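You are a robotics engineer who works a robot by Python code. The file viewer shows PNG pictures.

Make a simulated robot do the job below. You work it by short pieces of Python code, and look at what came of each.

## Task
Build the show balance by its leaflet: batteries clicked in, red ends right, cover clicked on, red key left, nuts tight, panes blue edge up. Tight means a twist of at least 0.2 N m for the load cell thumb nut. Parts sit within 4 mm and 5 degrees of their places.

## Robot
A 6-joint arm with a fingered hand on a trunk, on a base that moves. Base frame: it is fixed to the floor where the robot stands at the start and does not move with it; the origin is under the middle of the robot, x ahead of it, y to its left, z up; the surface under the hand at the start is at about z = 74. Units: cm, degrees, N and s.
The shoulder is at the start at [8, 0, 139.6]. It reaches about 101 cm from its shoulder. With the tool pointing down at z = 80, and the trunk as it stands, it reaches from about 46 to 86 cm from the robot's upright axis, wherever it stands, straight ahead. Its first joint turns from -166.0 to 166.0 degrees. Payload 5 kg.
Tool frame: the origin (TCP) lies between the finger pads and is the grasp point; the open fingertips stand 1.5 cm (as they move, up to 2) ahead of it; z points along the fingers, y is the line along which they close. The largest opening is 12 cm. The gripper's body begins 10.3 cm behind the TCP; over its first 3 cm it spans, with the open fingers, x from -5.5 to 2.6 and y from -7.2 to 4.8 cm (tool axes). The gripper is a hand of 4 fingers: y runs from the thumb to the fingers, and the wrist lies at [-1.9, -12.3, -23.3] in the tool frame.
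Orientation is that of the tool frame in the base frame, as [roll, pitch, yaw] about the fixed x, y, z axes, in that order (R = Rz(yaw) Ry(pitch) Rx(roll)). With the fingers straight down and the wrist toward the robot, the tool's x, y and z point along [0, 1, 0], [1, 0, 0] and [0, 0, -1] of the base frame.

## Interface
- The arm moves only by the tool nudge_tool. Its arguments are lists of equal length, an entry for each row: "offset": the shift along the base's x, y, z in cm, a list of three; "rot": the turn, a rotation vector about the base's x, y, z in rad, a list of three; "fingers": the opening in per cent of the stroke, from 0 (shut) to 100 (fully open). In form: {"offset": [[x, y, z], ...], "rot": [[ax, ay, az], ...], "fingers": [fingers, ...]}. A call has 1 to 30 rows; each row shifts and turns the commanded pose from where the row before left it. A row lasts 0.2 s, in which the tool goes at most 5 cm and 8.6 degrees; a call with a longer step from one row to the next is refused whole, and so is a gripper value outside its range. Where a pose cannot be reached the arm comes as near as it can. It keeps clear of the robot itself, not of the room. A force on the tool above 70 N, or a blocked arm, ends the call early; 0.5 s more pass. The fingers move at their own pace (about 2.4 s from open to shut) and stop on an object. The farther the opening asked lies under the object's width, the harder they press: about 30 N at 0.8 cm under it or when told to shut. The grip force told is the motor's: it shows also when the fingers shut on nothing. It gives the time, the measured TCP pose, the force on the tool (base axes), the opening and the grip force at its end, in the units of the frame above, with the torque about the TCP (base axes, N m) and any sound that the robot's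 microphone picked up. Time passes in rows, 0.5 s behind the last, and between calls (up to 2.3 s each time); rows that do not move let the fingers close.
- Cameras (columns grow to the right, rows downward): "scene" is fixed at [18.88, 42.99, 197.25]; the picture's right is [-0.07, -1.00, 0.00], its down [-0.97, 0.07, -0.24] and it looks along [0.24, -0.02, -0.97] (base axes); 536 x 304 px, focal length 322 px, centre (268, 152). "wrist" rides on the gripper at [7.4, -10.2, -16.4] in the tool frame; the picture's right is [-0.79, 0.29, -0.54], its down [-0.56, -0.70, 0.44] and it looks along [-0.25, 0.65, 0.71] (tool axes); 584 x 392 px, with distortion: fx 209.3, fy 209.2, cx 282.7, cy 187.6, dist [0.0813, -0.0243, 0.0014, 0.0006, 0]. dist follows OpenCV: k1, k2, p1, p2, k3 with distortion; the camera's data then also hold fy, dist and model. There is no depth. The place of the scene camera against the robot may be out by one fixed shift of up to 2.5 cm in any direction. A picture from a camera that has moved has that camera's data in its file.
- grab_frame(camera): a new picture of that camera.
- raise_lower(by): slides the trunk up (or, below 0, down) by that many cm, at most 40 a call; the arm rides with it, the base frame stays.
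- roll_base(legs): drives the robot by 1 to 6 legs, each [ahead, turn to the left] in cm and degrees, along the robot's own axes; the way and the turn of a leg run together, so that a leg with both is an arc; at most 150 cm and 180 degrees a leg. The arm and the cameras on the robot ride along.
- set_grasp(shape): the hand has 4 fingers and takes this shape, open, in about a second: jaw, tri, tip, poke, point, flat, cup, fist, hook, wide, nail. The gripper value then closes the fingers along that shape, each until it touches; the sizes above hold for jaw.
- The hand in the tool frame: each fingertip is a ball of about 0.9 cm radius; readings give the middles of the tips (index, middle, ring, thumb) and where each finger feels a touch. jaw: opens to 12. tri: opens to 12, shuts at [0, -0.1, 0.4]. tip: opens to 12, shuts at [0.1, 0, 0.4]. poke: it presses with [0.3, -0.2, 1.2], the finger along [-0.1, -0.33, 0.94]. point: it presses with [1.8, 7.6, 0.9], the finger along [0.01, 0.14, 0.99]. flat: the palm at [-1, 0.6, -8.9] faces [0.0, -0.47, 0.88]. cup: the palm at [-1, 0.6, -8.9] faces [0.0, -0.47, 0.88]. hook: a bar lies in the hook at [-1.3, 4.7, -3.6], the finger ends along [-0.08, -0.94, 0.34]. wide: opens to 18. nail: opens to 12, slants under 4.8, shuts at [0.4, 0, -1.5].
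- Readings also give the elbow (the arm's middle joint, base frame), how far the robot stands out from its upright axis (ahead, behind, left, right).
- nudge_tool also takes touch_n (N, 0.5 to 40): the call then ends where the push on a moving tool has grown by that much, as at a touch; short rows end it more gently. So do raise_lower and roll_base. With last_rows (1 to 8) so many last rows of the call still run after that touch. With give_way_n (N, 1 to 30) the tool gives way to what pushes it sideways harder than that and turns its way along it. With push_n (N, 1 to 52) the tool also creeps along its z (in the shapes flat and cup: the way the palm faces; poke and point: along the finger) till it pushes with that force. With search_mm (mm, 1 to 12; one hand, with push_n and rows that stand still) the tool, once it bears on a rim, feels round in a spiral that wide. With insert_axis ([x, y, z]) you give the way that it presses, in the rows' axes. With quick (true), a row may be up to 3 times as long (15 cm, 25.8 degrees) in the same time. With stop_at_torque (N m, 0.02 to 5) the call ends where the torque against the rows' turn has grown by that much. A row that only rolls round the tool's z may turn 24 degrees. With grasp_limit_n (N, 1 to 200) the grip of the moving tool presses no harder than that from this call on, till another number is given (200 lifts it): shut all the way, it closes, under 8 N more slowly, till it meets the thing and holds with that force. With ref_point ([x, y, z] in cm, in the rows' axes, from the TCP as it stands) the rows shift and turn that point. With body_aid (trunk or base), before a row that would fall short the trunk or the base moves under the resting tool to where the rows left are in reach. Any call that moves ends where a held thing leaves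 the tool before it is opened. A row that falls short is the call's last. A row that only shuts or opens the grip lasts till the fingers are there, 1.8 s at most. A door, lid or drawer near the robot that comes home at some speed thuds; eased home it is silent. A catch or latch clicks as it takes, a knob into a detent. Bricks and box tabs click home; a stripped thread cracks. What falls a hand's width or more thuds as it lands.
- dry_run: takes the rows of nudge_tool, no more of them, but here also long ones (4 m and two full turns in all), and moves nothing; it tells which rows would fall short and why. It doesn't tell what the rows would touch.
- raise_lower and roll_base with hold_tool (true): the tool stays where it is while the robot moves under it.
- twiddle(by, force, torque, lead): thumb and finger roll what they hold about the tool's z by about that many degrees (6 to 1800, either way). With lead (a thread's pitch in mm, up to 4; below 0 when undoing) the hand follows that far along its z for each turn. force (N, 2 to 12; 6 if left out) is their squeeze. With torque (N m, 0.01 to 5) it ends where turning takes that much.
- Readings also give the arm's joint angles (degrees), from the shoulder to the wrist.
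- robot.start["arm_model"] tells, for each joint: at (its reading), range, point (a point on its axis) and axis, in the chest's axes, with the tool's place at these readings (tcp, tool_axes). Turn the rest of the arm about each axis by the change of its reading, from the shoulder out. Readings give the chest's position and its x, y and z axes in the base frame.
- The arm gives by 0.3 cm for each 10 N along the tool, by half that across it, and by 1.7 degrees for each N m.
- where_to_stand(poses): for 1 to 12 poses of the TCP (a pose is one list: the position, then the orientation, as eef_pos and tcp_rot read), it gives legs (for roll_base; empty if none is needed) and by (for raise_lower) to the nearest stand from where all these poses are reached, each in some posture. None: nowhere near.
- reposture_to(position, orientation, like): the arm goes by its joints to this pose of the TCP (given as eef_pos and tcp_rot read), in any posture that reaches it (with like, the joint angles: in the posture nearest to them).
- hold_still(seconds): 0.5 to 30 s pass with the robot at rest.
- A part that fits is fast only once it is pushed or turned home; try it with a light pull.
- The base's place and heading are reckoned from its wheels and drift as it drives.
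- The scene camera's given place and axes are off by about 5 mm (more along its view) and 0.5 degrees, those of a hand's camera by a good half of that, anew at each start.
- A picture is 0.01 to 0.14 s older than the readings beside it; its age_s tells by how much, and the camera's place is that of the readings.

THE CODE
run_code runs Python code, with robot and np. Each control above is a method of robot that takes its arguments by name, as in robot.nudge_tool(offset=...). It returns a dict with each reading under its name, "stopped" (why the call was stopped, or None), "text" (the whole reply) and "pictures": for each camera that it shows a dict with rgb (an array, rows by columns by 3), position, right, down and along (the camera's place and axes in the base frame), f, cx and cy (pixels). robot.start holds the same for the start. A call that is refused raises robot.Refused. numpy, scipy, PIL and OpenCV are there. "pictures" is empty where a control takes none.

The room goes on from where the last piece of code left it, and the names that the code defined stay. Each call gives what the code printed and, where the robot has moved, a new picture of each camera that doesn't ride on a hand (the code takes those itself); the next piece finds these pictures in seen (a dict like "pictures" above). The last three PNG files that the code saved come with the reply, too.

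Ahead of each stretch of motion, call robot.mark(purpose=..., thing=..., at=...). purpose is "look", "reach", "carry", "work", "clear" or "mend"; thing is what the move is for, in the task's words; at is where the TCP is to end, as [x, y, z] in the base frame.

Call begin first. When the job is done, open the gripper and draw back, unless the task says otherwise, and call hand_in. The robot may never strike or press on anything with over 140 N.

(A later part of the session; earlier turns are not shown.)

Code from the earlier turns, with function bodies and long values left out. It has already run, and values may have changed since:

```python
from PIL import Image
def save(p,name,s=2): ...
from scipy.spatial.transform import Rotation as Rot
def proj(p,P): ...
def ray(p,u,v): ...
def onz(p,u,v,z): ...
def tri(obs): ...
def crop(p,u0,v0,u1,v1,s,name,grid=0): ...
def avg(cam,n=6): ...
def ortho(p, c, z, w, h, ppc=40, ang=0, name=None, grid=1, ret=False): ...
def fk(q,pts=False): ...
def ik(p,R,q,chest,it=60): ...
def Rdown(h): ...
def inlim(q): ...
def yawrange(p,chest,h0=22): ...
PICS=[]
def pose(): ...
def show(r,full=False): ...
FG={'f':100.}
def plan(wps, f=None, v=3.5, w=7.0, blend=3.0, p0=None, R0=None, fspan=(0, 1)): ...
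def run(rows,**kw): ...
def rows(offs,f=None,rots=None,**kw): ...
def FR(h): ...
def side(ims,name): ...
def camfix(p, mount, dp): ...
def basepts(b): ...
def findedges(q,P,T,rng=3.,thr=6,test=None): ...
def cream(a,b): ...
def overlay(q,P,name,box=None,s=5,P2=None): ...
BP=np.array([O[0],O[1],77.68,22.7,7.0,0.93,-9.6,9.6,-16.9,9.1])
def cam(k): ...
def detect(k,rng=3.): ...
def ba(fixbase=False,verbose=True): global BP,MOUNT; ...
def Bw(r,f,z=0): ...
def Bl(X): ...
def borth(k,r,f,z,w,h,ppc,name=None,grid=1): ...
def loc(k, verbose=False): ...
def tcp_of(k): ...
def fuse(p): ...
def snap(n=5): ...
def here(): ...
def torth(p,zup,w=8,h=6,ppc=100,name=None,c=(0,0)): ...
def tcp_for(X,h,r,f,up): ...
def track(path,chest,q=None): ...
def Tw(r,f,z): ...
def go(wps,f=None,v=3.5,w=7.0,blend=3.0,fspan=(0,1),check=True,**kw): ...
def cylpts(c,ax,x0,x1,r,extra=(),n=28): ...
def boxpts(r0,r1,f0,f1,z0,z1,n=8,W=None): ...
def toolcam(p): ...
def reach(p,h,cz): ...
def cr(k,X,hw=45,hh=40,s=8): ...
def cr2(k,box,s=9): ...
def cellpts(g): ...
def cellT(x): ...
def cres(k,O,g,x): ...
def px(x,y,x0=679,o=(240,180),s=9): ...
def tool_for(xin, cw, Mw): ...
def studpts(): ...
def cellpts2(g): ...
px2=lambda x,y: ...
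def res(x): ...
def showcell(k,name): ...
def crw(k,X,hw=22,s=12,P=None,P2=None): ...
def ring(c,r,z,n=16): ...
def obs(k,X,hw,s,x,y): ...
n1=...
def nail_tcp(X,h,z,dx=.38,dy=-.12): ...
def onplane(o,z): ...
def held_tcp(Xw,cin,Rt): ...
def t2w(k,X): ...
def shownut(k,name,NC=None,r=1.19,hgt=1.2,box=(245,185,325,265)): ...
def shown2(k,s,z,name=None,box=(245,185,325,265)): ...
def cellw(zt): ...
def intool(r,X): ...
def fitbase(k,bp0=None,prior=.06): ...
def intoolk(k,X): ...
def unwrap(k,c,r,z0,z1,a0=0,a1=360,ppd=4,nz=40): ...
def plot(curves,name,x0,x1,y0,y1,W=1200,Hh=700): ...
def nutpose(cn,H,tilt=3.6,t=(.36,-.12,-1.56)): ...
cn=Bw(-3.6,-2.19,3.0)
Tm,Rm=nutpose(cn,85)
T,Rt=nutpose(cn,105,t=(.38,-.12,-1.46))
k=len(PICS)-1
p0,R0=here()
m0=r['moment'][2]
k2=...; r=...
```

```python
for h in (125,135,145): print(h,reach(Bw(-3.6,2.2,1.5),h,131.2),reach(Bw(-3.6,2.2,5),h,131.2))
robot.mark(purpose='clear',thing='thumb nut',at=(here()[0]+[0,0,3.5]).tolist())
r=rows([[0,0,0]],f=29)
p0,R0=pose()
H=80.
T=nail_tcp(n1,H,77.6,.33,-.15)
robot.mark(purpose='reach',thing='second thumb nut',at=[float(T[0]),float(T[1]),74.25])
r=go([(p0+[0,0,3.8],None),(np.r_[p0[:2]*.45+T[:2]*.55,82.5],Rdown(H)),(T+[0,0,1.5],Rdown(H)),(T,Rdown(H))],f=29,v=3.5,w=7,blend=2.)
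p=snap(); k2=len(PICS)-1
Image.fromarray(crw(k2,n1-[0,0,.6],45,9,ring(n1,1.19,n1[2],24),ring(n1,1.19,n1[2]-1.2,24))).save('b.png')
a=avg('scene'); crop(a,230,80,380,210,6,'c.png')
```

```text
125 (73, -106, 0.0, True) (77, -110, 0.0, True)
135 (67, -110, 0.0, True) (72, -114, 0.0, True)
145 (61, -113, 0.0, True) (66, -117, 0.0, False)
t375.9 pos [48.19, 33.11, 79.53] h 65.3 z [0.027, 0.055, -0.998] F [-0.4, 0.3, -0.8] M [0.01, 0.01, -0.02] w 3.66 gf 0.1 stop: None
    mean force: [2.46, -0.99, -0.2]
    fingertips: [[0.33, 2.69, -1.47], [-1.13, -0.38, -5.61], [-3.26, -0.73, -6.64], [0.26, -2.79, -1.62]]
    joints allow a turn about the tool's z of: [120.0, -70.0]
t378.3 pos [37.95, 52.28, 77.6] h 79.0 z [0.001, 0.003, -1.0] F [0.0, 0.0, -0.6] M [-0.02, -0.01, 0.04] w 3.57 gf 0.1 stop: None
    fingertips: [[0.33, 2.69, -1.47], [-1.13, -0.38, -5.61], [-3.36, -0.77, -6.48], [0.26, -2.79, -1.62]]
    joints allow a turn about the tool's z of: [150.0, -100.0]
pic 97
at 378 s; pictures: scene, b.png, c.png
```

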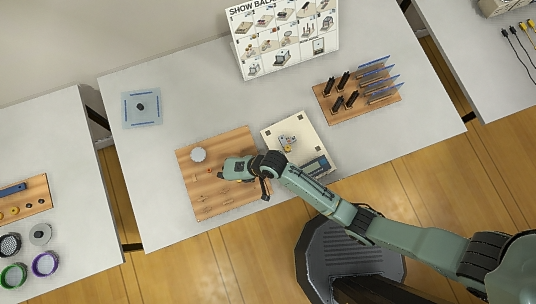

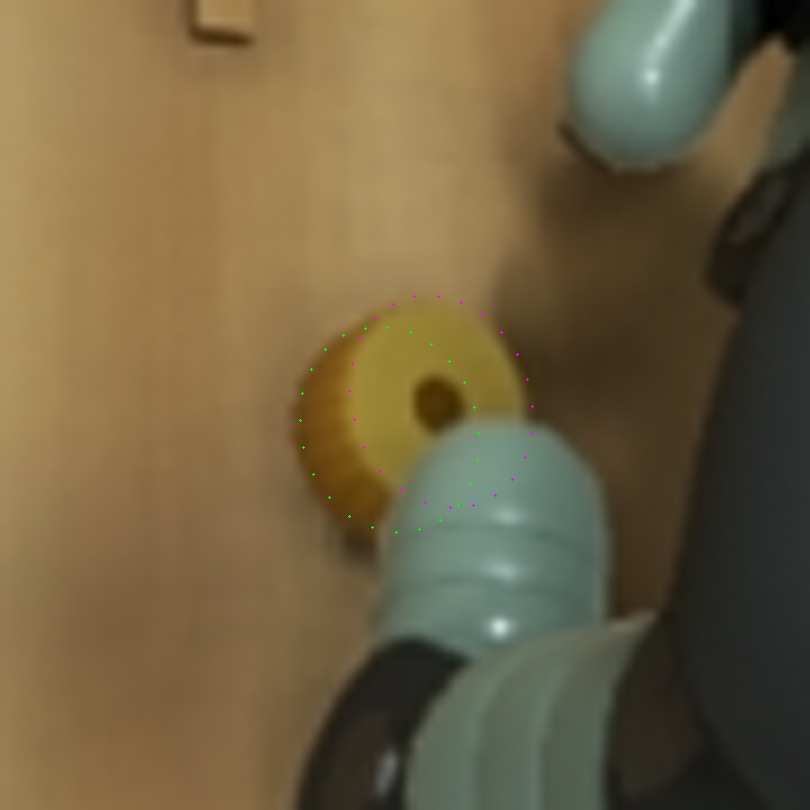

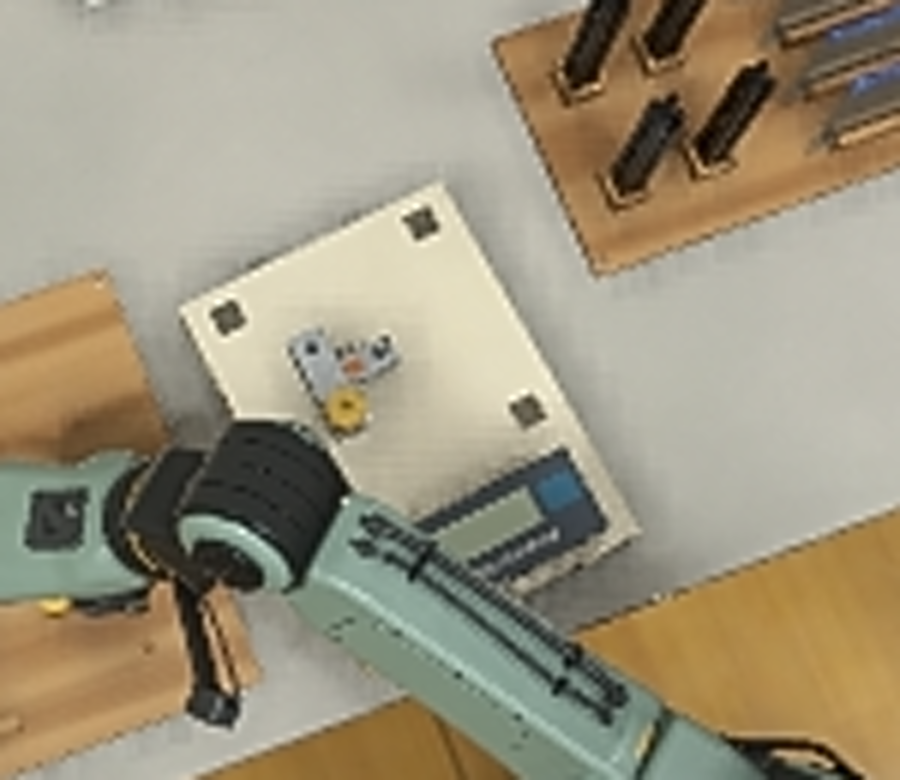

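```python
X=onplane(obs(97,n1-[0,0,.6],45,9,438,403),76.05); print(X,n1,here()[0])
blk=onplane(obs(97,n1-[0,0,.6],45,9,222,20),75.3); print('block in tool',intoolk(97,blk))
X=.7*X+.3*n1; H=79.
T=nail_tcp(X,H,74.6,.33,-.15)
r=go([(T+[0,0,1.3],Rdown(H)),(T,Rdown(H))],v=1.3,blend=.8)
r=rows([[0,0,-.12]]*6,touch_n=2)
p=snap(); k=len(PICS)-1
Image.fromarray(crw(k,X-[0,0,.6],45,9,ring(X,1.19,X[2],24),ring(X,1.19,X[2]-1.2,24))).save('b.png'); print(intoolk(k,X))
```

```text
[37.849 51.882 76.05 ] [37.9   51.951 76.061] [37.965 52.177 77.538]
block in tool [4.163 2.898 2.248]
t379.6 pos [38.18, 51.96, 74.51] h 79.0 z [0.0, -0.007, -1.0] F [-0.3, 0.7, -1.0] M [-0.04, -0.03, 0.01] w 3.57 gf 0.1 stop: None
    fingertips: [[0.33, 2.69, -1.47], [-1.13, -0.38, -5.61], [-3.36, -0.77, -6.48], [0.26, -2.79, -1.62]]
    joints allow a turn about the tool's z of: [140.0, -90.0]
t381.2 pos [38.29, 52.03, 74.26] h 79.1 z [0.001, -0.002, -1.0] F [-0.5, 0.9, 3.1] M [0.03, -0.02, -0.01] w 3.46 gf 0.1 stop: stopped in row 6: the force on the tool changed by as much as was asked; the commanded pose now lies on the row's line, as far along as the tool got
    fingertips: [[0.33, 2.69, -1.47], [-1.13, -0.38, -5.61], [-3.36, -0.77, -6.48], [0.26, -2.79, -1.62]]
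    touch: [[0.76, 2.19, -0.54], -, -, -]
    joints allow a turn about the tool's z of: [140.0, -90.0]
    stopped in row 6: the force on the tool changed by as much as was asked; the commanded pose now lies on the row's line, as far along as the tool got
pic 98
[ 0.379 -0.233 -1.836]
at 381 s; pictures: scene, b.png
```

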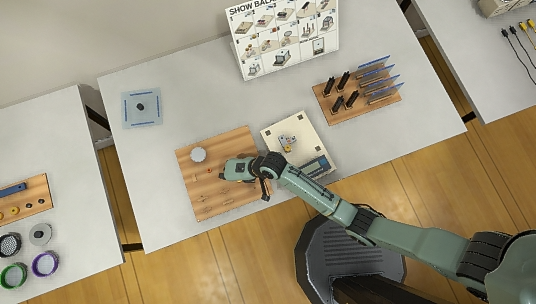

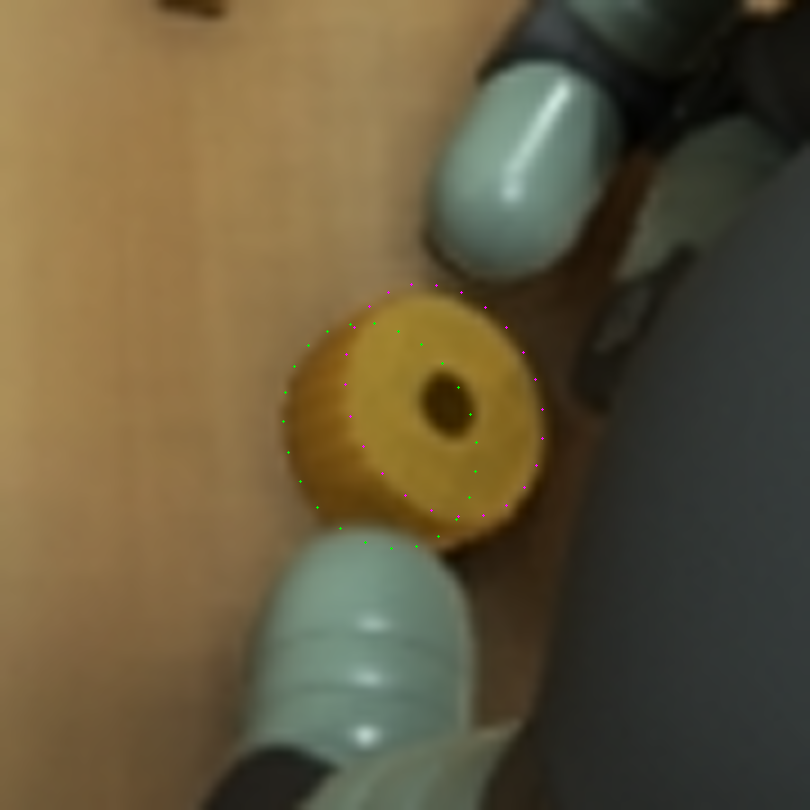

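```python
r=rows([[0,0,0]]*2,f=0,grasp_limit_n=5,push_n=3)
robot.mark(purpose='carry',thing='second thumb nut',at=Bw(-3.6,2.2,2).tolist())
r=rows([[0,0,.4],[0,0,.8],[0,0,.8],[0,0,.8],[0,0,.6]])
p=snap(); crop(p,250,180,335,270,9,'b.png',10)
```

```text
t383.3 pos [38.09, 52.12, 74.12] h 79.1 z [0.001, -0.002, -1.0] F [-0.2, -0.5, 3.5] M [0.06, 0.0, 0.02] w 1.96 gf 5.6 stop: None
    mean force: [-0.02, -0.12, 3.14]
    fingertips: [[0.35, 1.65, -1.5], [-1.11, -0.38, -6.76], [-3.33, -0.6, -7.6], [0.28, -2.01, -1.71]]
    touch: [[0.54, 1.13, -1.15], -, -, [0.18, -1.28, -1.71]]
    joints allow a turn about the tool's z of: [140.0, -90.0]
t384.6 pos [38.14, 52.14, 77.46] h 79.1 z [0.001, -0.004, -1.0] F [0.2, -0.1, -0.9] M [0.02, -0.01, 0.0] w 1.86 gf 5.0 stop: None
    fingertips: [[0.37, 1.8, -1.54], [-1.11, -0.38, -6.76], [-3.33, -0.6, -7.6], [0.28, -2.01, -1.71]]
    touch: [[0.54, 1.11, -1.5], -, -, [0.17, -1.32, -1.56]]
    joints allow a turn about the tool's z of: [150.0, -100.0]
pic 99
at 385 s; pictures: scene, b.png
```

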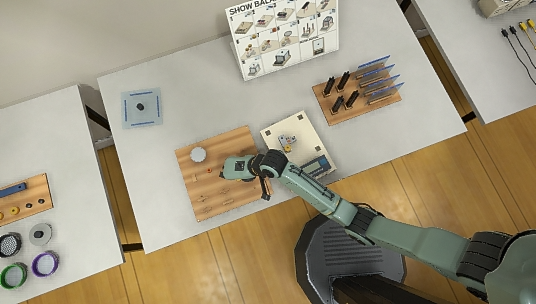

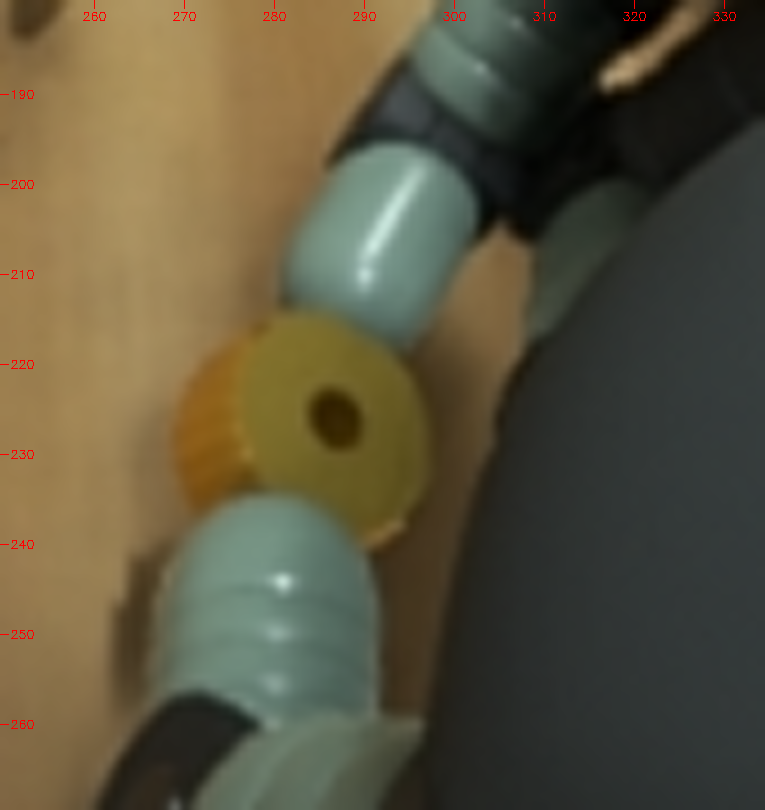

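```python
tc=toolcam(PICS[99]); NC=onplane((tc,250+336/9-.5,180+419/9-.5),1.88); print(NC)
BP[3]-=.1; BP[0]+=.03; FB,RB=FR(BP[3])
H=124.; Rt=Rdown(H); T=held_tcp(Bw(-3.6,2.21,4.1+1.2),NC,Rt); print(T)
p0,R0=here()
robot.mark(purpose='carry',thing='second thumb nut',at=(T-[0,0,1.5]).tolist())
r=go([(np.r_[p0[:2]+[2,-2.5],T[2]+1.3],None),(T+[0,0,1.3],Rt),(T,Rt)],v=3,w=7,blend=2.)
p=snap(); k=len(PICS)-1; q=loc(k); fitbase(k)
shownut(k,'a.png',NC); save(p,'b.png',2)
```

```text
[-0.149  0.368  1.88 ]
[51.65  35.315 81.383]
t387.3 pos [51.92, 35.09, 81.31] h 124.0 z [0.001, -0.001, -1.0] F [-0.1, 0.2, -0.4] M [0.0, -0.02, 0.03] w 1.86 gf 5.0 stop: None
    fingertips: [[0.37, 1.8, -1.54], [-1.11, -0.38, -6.76], [-3.33, -0.6, -7.6], [0.28, -2.01, -1.71]]
    touch: [[0.53, 1.12, -1.45], -, -, [0.22, -1.36, -1.62]]
    joints allow a turn about the tool's z of: [180.0, -20.0]
pic 100
loc 100 [-0.138  0.    -0.021  0.01   0.011  0.056] 41 rms 0.49
100 [ 0.138 -0.    -0.086  0.    -0.    -0.019  0.007  0.003  0.   ] 0.4
bottom centre [-3.376  2.241  4.037]
at 387 s; pictures: scene, a.png, b.png
```

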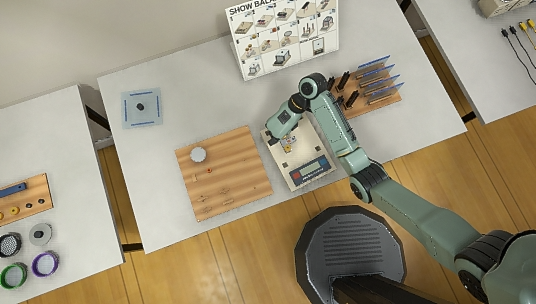

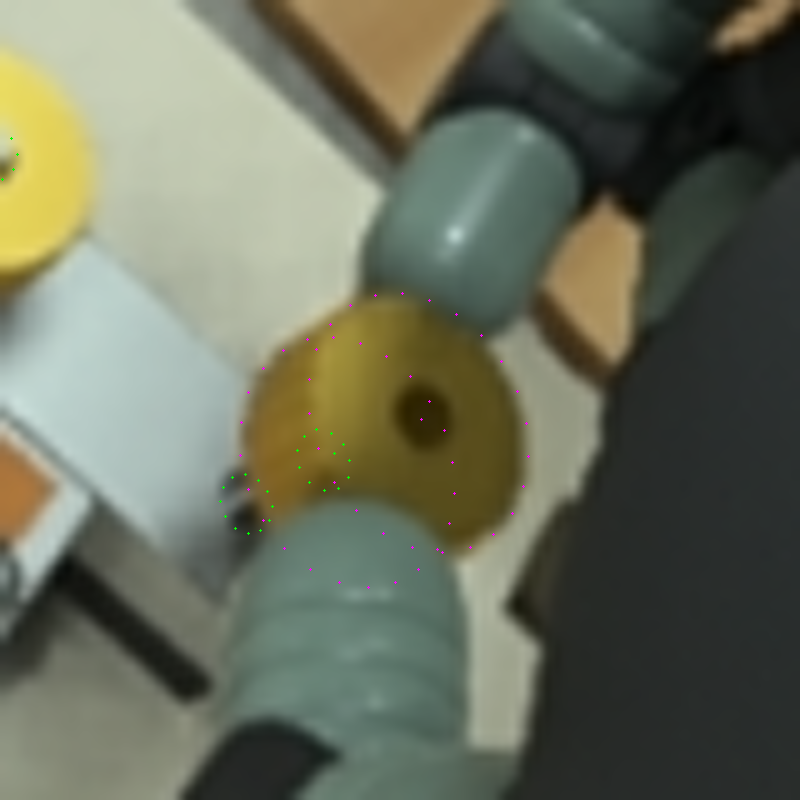

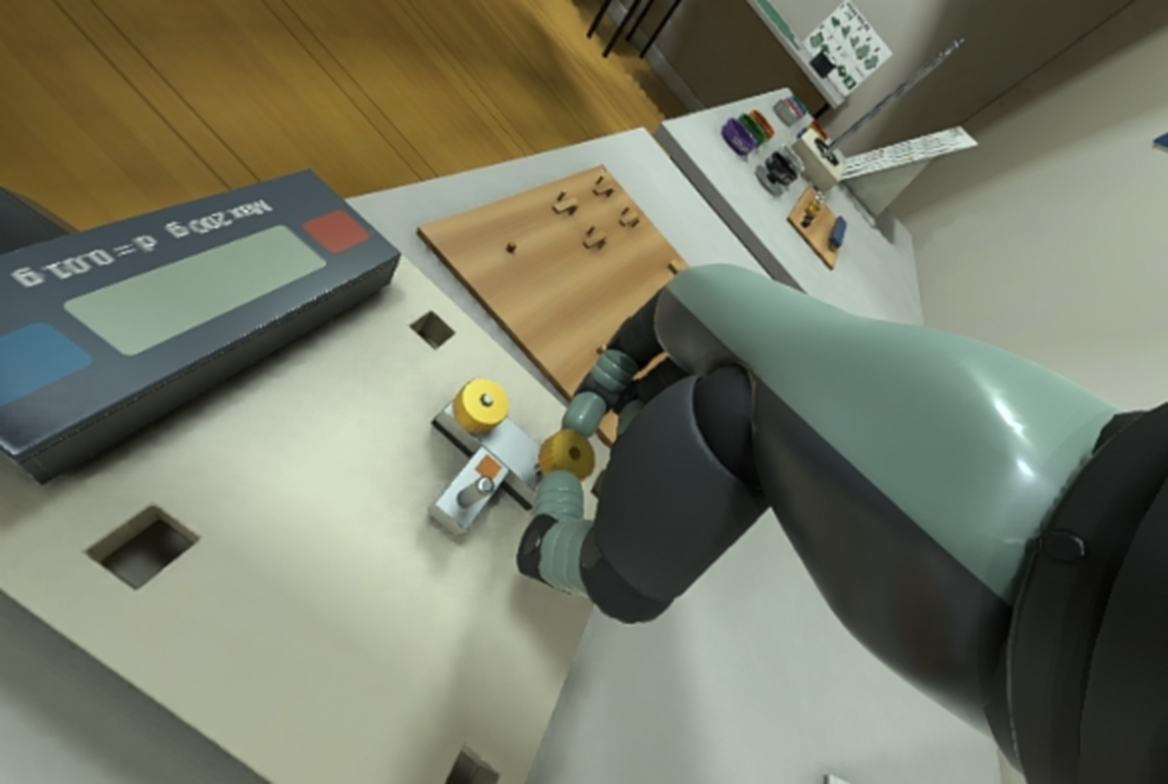

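```python
d=-.21*RB-.025*FB
r=rows([d*.5-[0,0,.03],d*.5-[0,0,.03],[0,0,-.07]]+[[0,0,-.12]]*6+[[0,0,-.2]]*3+[[0,0,-.1]]*4,touch_n=2.5)
p=snap(); k=len(PICS)-1; q=loc(k); shownut(k,'a.png',NC); print(intoolk(k,Bw(-3.6,2.21,3.4)))
```

```text
t390.5 pos [51.53, 35.26, 79.78] h 123.9 z [0.001, -0.001, -1.0] F [-0.1, -1.5, 0.0] M [0.06, 0.02, 0.0] w 1.85 gf 5.4 stop: stopped in row 14: the force on the tool changed by as much as was asked; the commanded pose now lies on the row's line, as far along as the tool got
    fingertips: [[0.42, 1.7, -1.54], [-1.11, -0.38, -6.76], [-3.33, -0.6, -7.6], [0.27, -2.13, -1.62]]
    touch: [[0.53, 1.09, -1.5], -, -, [0.34, -1.37, -1.57]]
    joints allow a turn about the tool's z of: [180.0, -30.0]
    stopped in row 14: the force on the tool changed by as much as was asked; the commanded pose now lies on the row's line, as far along as the tool got
pic 101
loc 101 [ 0.063  0.005  0.008  0.005 -0.019 -0.027] 37 rms 0.45
bottom centre [-3.546  2.211  2.566]
[ 0.359 -0.098 -1.515]
at 391 s; pictures: scene, a.png
```

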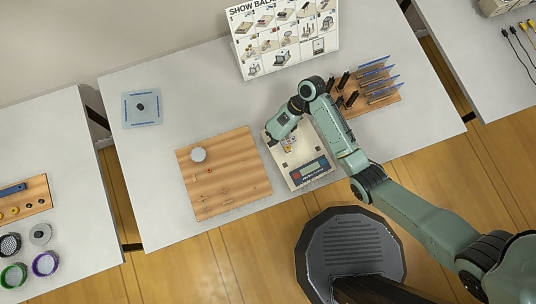

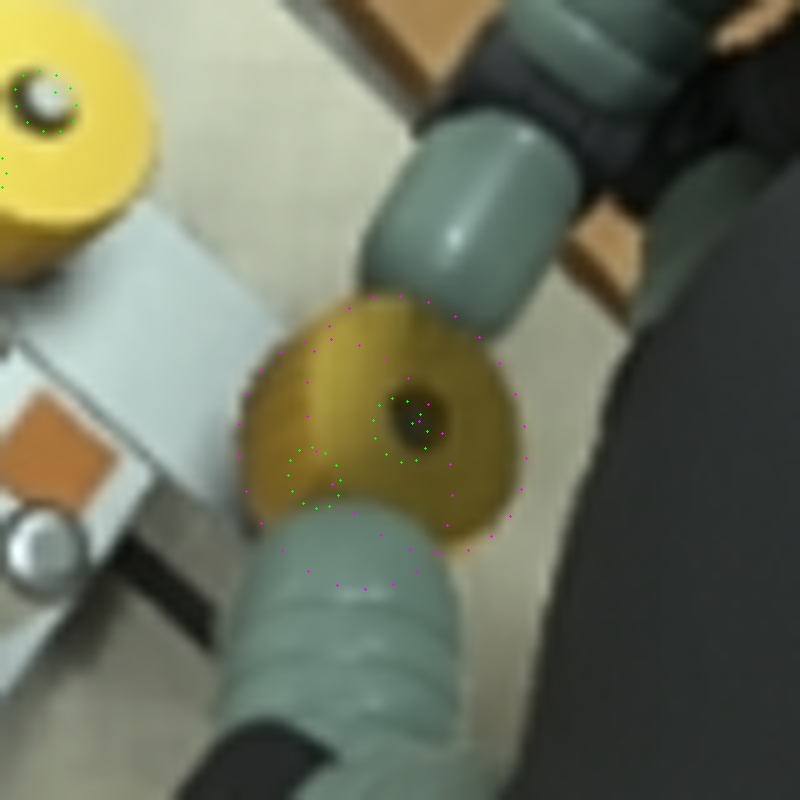

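```python
robot.mark(purpose='work',thing='second thumb nut',at=(here()[0]-[0,0,.45]).tolist())
r=show(robot.twiddle(by=1000,force=8,lead=1.4))
p=snap(); k=len(PICS)-1; q=loc(k); print(intoolk(k,Bw(-3.6,2.21,3.0)))
side([shown2(k,1,2.15),shown2(k,1,2.3)],'a.png')
```

```text
t449.8 pos [51.59, 35.49, 79.55] h 123.9 z [-0.0, -0.002, -1.0] F [-0.2, -0.5, -0.6] M [-0.01, 0.0, 0.02] w 2.61 gf 0.0 stop: None
    fingertips: [[0.98, 2.25, -1.58], [-1.07, -0.33, -5.84], [-3.32, -0.83, -6.75], [-0.19, -2.4, -1.63]]
    fingers rolled: 994.0
    strokes: 30
pic 102
loc 102 [-0.027 -0.069 -0.072  0.023 -0.007  0.003] 36 rms 0.52
[ 0.378 -0.186 -1.465]
at 450 s; pictures: scene, a.png
```

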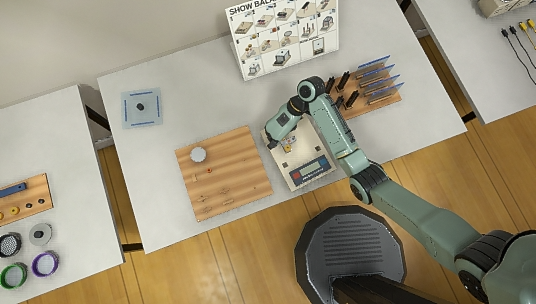

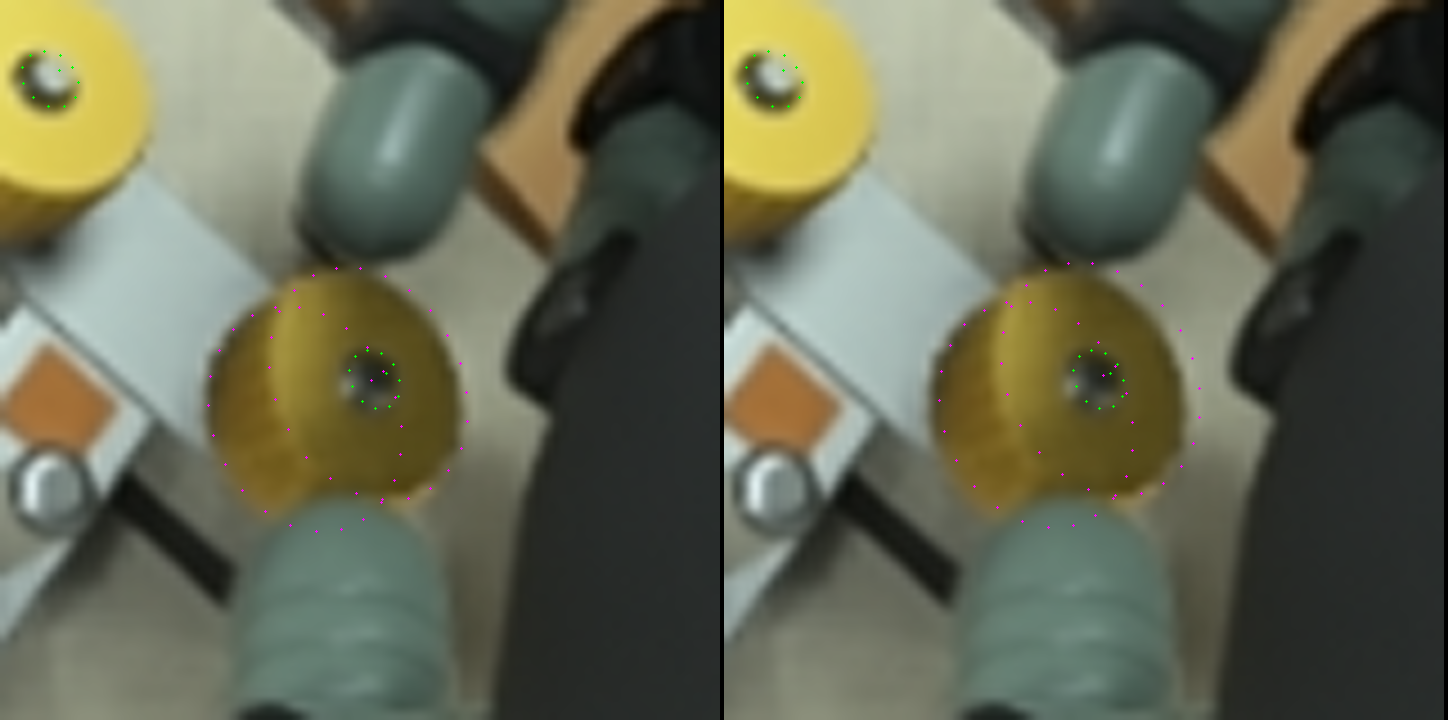

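```python
r=show(robot.twiddle(by=540,force=12,lead=0.8))
p=snap(); k=len(PICS)-1; q=loc(k); print(intoolk(k,Bw(-3.6,2.21,3.0)))
side([shown2(k,1,2.05),shown2(k,-1,2.05,box=(220,165,300,245))],'a.png')
```

```text
t461.6 pos [51.57, 35.48, 79.51] h 124.1 z [-0.0, -0.002, -1.0] F [0.6, -0.8, -0.3] M [0.0, 0.0, -0.02] w 2.68 gf 0.0 stop: it turns too hard, or the strokes slip, at about 0.18 N m
    mean force: [0.77, -1.36, 0.06]
    fingertips: [[0.42, 2.35, -1.51], [-1.07, -0.33, -5.84], [-3.32, -0.67, -6.84], [0.39, -2.4, -1.54]]
    fingers rolled: 95.0
    strokes: 3
    stopped: it turns too hard, or the strokes slip, at about 0.18 N m
pic 103
loc 103 [ 0.092 -0.044 -0.059  0.008 -0.01   0.03 ] 35 rms 0.50
[ 0.378 -0.199 -1.517]
at 462 s; pictures: scene, a.png
```

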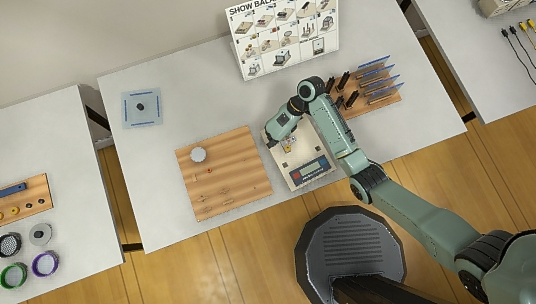

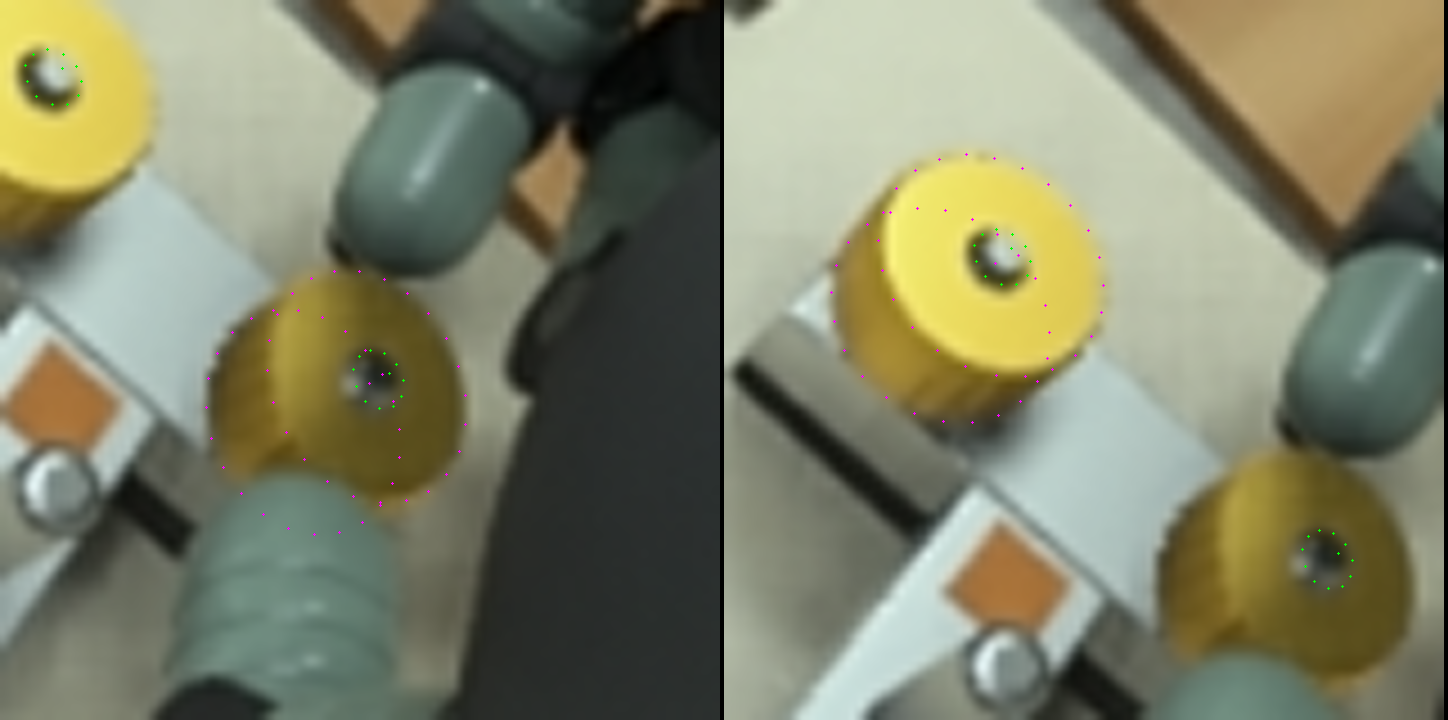

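```python
cn=Bw(-3.6,2.21,3.0)
T,Rt=nutpose(cn,142,tilt=2.5,t=(.36,-.14,-1.47))
FG['f']=25.
r=go([(T,Rt)],f=25,v=1,w=5,blend=.01)
p=snap(5); k=len(PICS)-1; loc(k); print(intoolk(k,cn))
side([shown2(k,1,2.05)],'a.png')
```

```text
t463.1 pos [51.56, 35.56, 79.54] h 142.0 z [-0.042, 0.026, -0.999] F [-0.2, 0.2, 0.7] M [0.01, -0.02, -0.06] w 2.95 gf 0.1 stop: None
    fingertips: [[0.39, 2.39, -1.5], [-1.26, -0.4, -5.61], [-3.31, -0.88, -6.64], [0.26, -2.47, -1.56]]
    joints allow a turn about the tool's z of: [200.0, -10.0]
pic 104
loc 104 [-0.012 -0.012 -0.012 -0.039 -0.012 -0.254] 38 rms 0.79
[ 0.507 -0.209 -1.47 ]
at 463 s; pictures: scene, a.png
```

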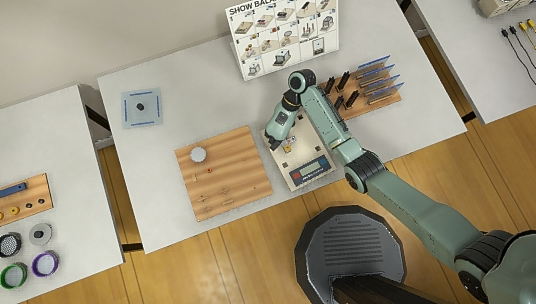

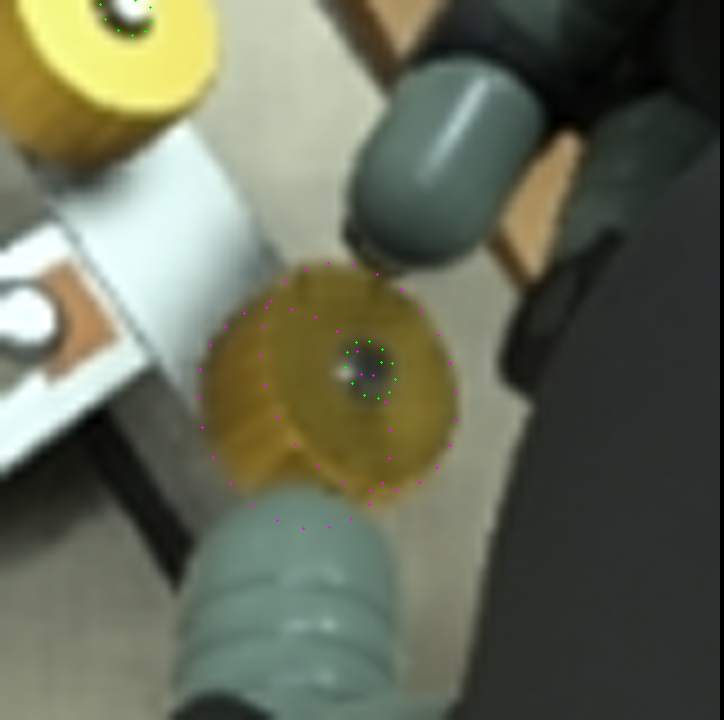

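```python
def stroke(cn,deg,tq=.32,sh=.22):
    r=rows([[0,0,0]]*2,f=0,grasp_limit_n=24)
    p=snap(3); k=len(PICS)-1; loc(k); print(intoolk(k,cn)); p0,R0=here(); m0=r['moment'][2]
    if abs(r['fingertips'][0][0]-.4)>.35: print('index off'); return k,k
    n=int(round(deg/2.4)); d=Rot.from_rotvec([0,0,-np.radians(deg/2)]).as_matrix()@R0[:,0]*sh
    r=rows([d/n]*n+[[0,0,0]]*3,rots=[[0,0,-np.radians(deg/n)]]*n+[[0,0,0]]*3,ref_point=(cn-p0).tolist(),stop_at_torque=tq-m0)
    p=snap(5); k2=len(PICS)-1; loc(k2); fitbase(k2); print(intoolk(k2,cn)); return k,k2
k,k2=stroke(cn,36)
side([shown2(k,1,2.05),shown2(k2,1,2.05)],'a.png')
```

```text
t464.6 pos [51.61, 35.52, 79.53] h 141.8 z [-0.039, 0.024, -0.999] F [2.2, 0.6, -0.7] M [-0.08, 0.0, 0.01] w 1.86 gf 24.1 stop: None
    mean force: [0.85, -0.1, -0.11]
    fingertips: [[0.41, 1.63, -1.49], [-1.11, -0.41, -6.49], [-3.27, -0.79, -7.42], [0.27, -2.09, -1.73]]
    touch: [[0.45, 1.1, -1.39], -, -, [0.47, -1.36, -1.3]]
    joints allow a turn about the tool's z of: [200.0, -10.0]
pic 105
loc 105 [-0.095  0.023 -0.026 -0.024 -0.013  0.006] 37 rms 0.55
[ 0.486 -0.128 -1.444]
t470.3 pos [51.67, 35.28, 79.52] h 106.4 z [-0.01, 0.048, -0.999] F [0.0, 2.8, 0.5] M [0.06, 0.04, 0.27] w 1.74 gf 23.8 stop: None
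    mean force: [0.56, 3.32, 0.38]
    fingertips: [[0.61, 1.65, -1.46], [-1.1, -0.29, -6.87], [-3.3, -0.52, -7.8], [0.18, -1.99, -1.68]]
    touch: [[0.16, 1.08, -1.01], -, -, [0.19, -1.33, -1.33]]
    joints allow a turn about the tool's z of: [160.0, -50.0]
pic 106
loc 106 [ 0.016 -0.031 -0.012 -0.02  -0.012 -0.025] 39 rms 0.48
106 [-0.015  0.032  0.035 -0.     0.    -0.012 -0.011 -0.009 -0.   ] 0.47
[ 0.301 -0.105 -1.397]
at 470 s; pictures: scene, a.png
```

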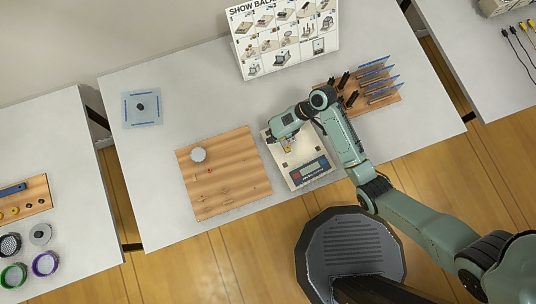

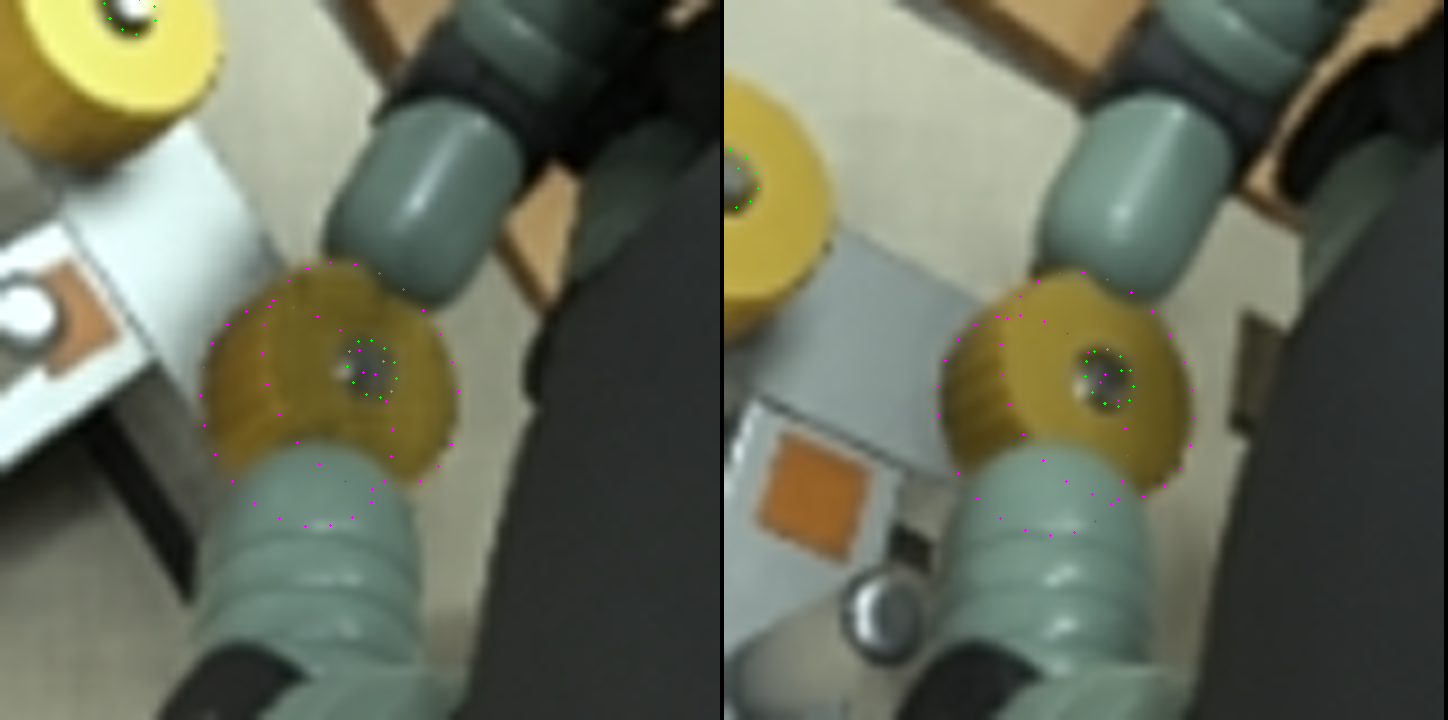

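```python
g=robot.grab_frame(camera='wrist'); print([k for k in g if k!='pictures']); print(g['text'][:600])
ms=[]
for i in range(12):
    g=robot.grab_frame(camera='wrist')
    if 'moment' in g: ms.append(g['moment']+g['force'])
print(np.array(ms)); 
```

```text
['stopped', 'text', 'taken']
taken
[]
at 470 s; pictures: none, as the robot has not moved
```

```python
for i in range(3): r=show(robot.hold_still(seconds=0.5))
```

```text
t470.8 pos [51.67, 35.28, 79.52] h 106.4 z [-0.01, 0.048, -0.999] F [0.2, 3.5, 0.1] M [0.05, 0.04, 0.23] w 1.74 gf 23.7 stop: None
    mean force: [0.02, 3.35, 0.22]
    fingertips: [[0.61, 1.65, -1.46], [-1.1, -0.29, -6.87], [-3.3, -0.52, -7.8], [0.18, -1.99, -1.68]]
    touch: [[0.24, 1.08, -0.97], -, -, [0.21, -1.29, -1.43]]
t471.3 pos [51.69, 35.28, 79.52] h 106.4 z [-0.01, 0.046, -0.999] F [-0.5, 2.9, 0.1] M [0.03, 0.04, 0.28] w 1.74 gf 23.8 stop: None
    mean force: [0.96, 3.89, 0.4]
    fingertips: [[0.61, 1.65, -1.46], [-1.1, -0.29, -6.87], [-3.3, -0.52, -7.8], [0.27, -1.96, -1.73]]
    touch: [[0.22, 1.08, -1.11], -, -, [0.33, -1.37, -1.28]]
t471.8 pos [51.69, 35.28, 79.52] h 106.5 z [-0.008, 0.047, -0.999] F [0.4, 4.6, 0.9] M [0.04, 0.01, 0.3] w 1.74 gf 23.8 stop: None
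    mean force: [0.75, 3.7, 0.19]
    fingertips: [[0.61, 1.65, -1.46], [-1.1, -0.29, -6.87], [-3.3, -0.52, -7.8], [0.39, -2.04, -1.77]]
    touch: [[0.17, 1.06, -1.11], -, -, [0.34, -1.29, -1.42]]
at 472 s; pictures: scene
```

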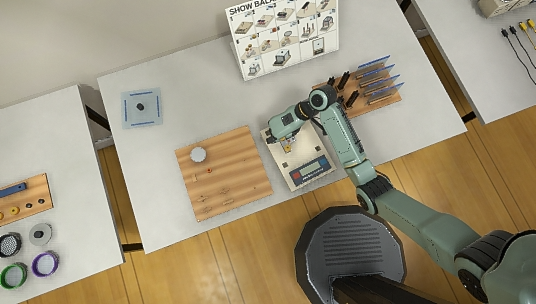

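```python
RG=np.array([42.5,64,75.5]); PN=np.array([49,68.5,76.5])
ks=[65,66,69,70,77,78,98,80]
ims=[crw(k,RG,18,9) for k in ks]
Image.fromarray(np.vstack([np.hstack(ims[:4]),np.hstack(ims[4:])])).save('a.png')
ks=[65,66,70,77,78,55]
ims=[crw(k,PN,45,5) for k in ks]
ims=[np.pad(i,((0,450-i.shape[0]),(0,450-i.shape[1]),(0,0))) for i in ims]
Image.fromarray(np.vstack([np.hstack(ims[:3]),np.hstack(ims[3:])])).save('b.png')
crop(PICS[69],310,0,535,170,6,'c.png')
```

```text
at 472 s; pictures: a.png, b.png, c.png
```

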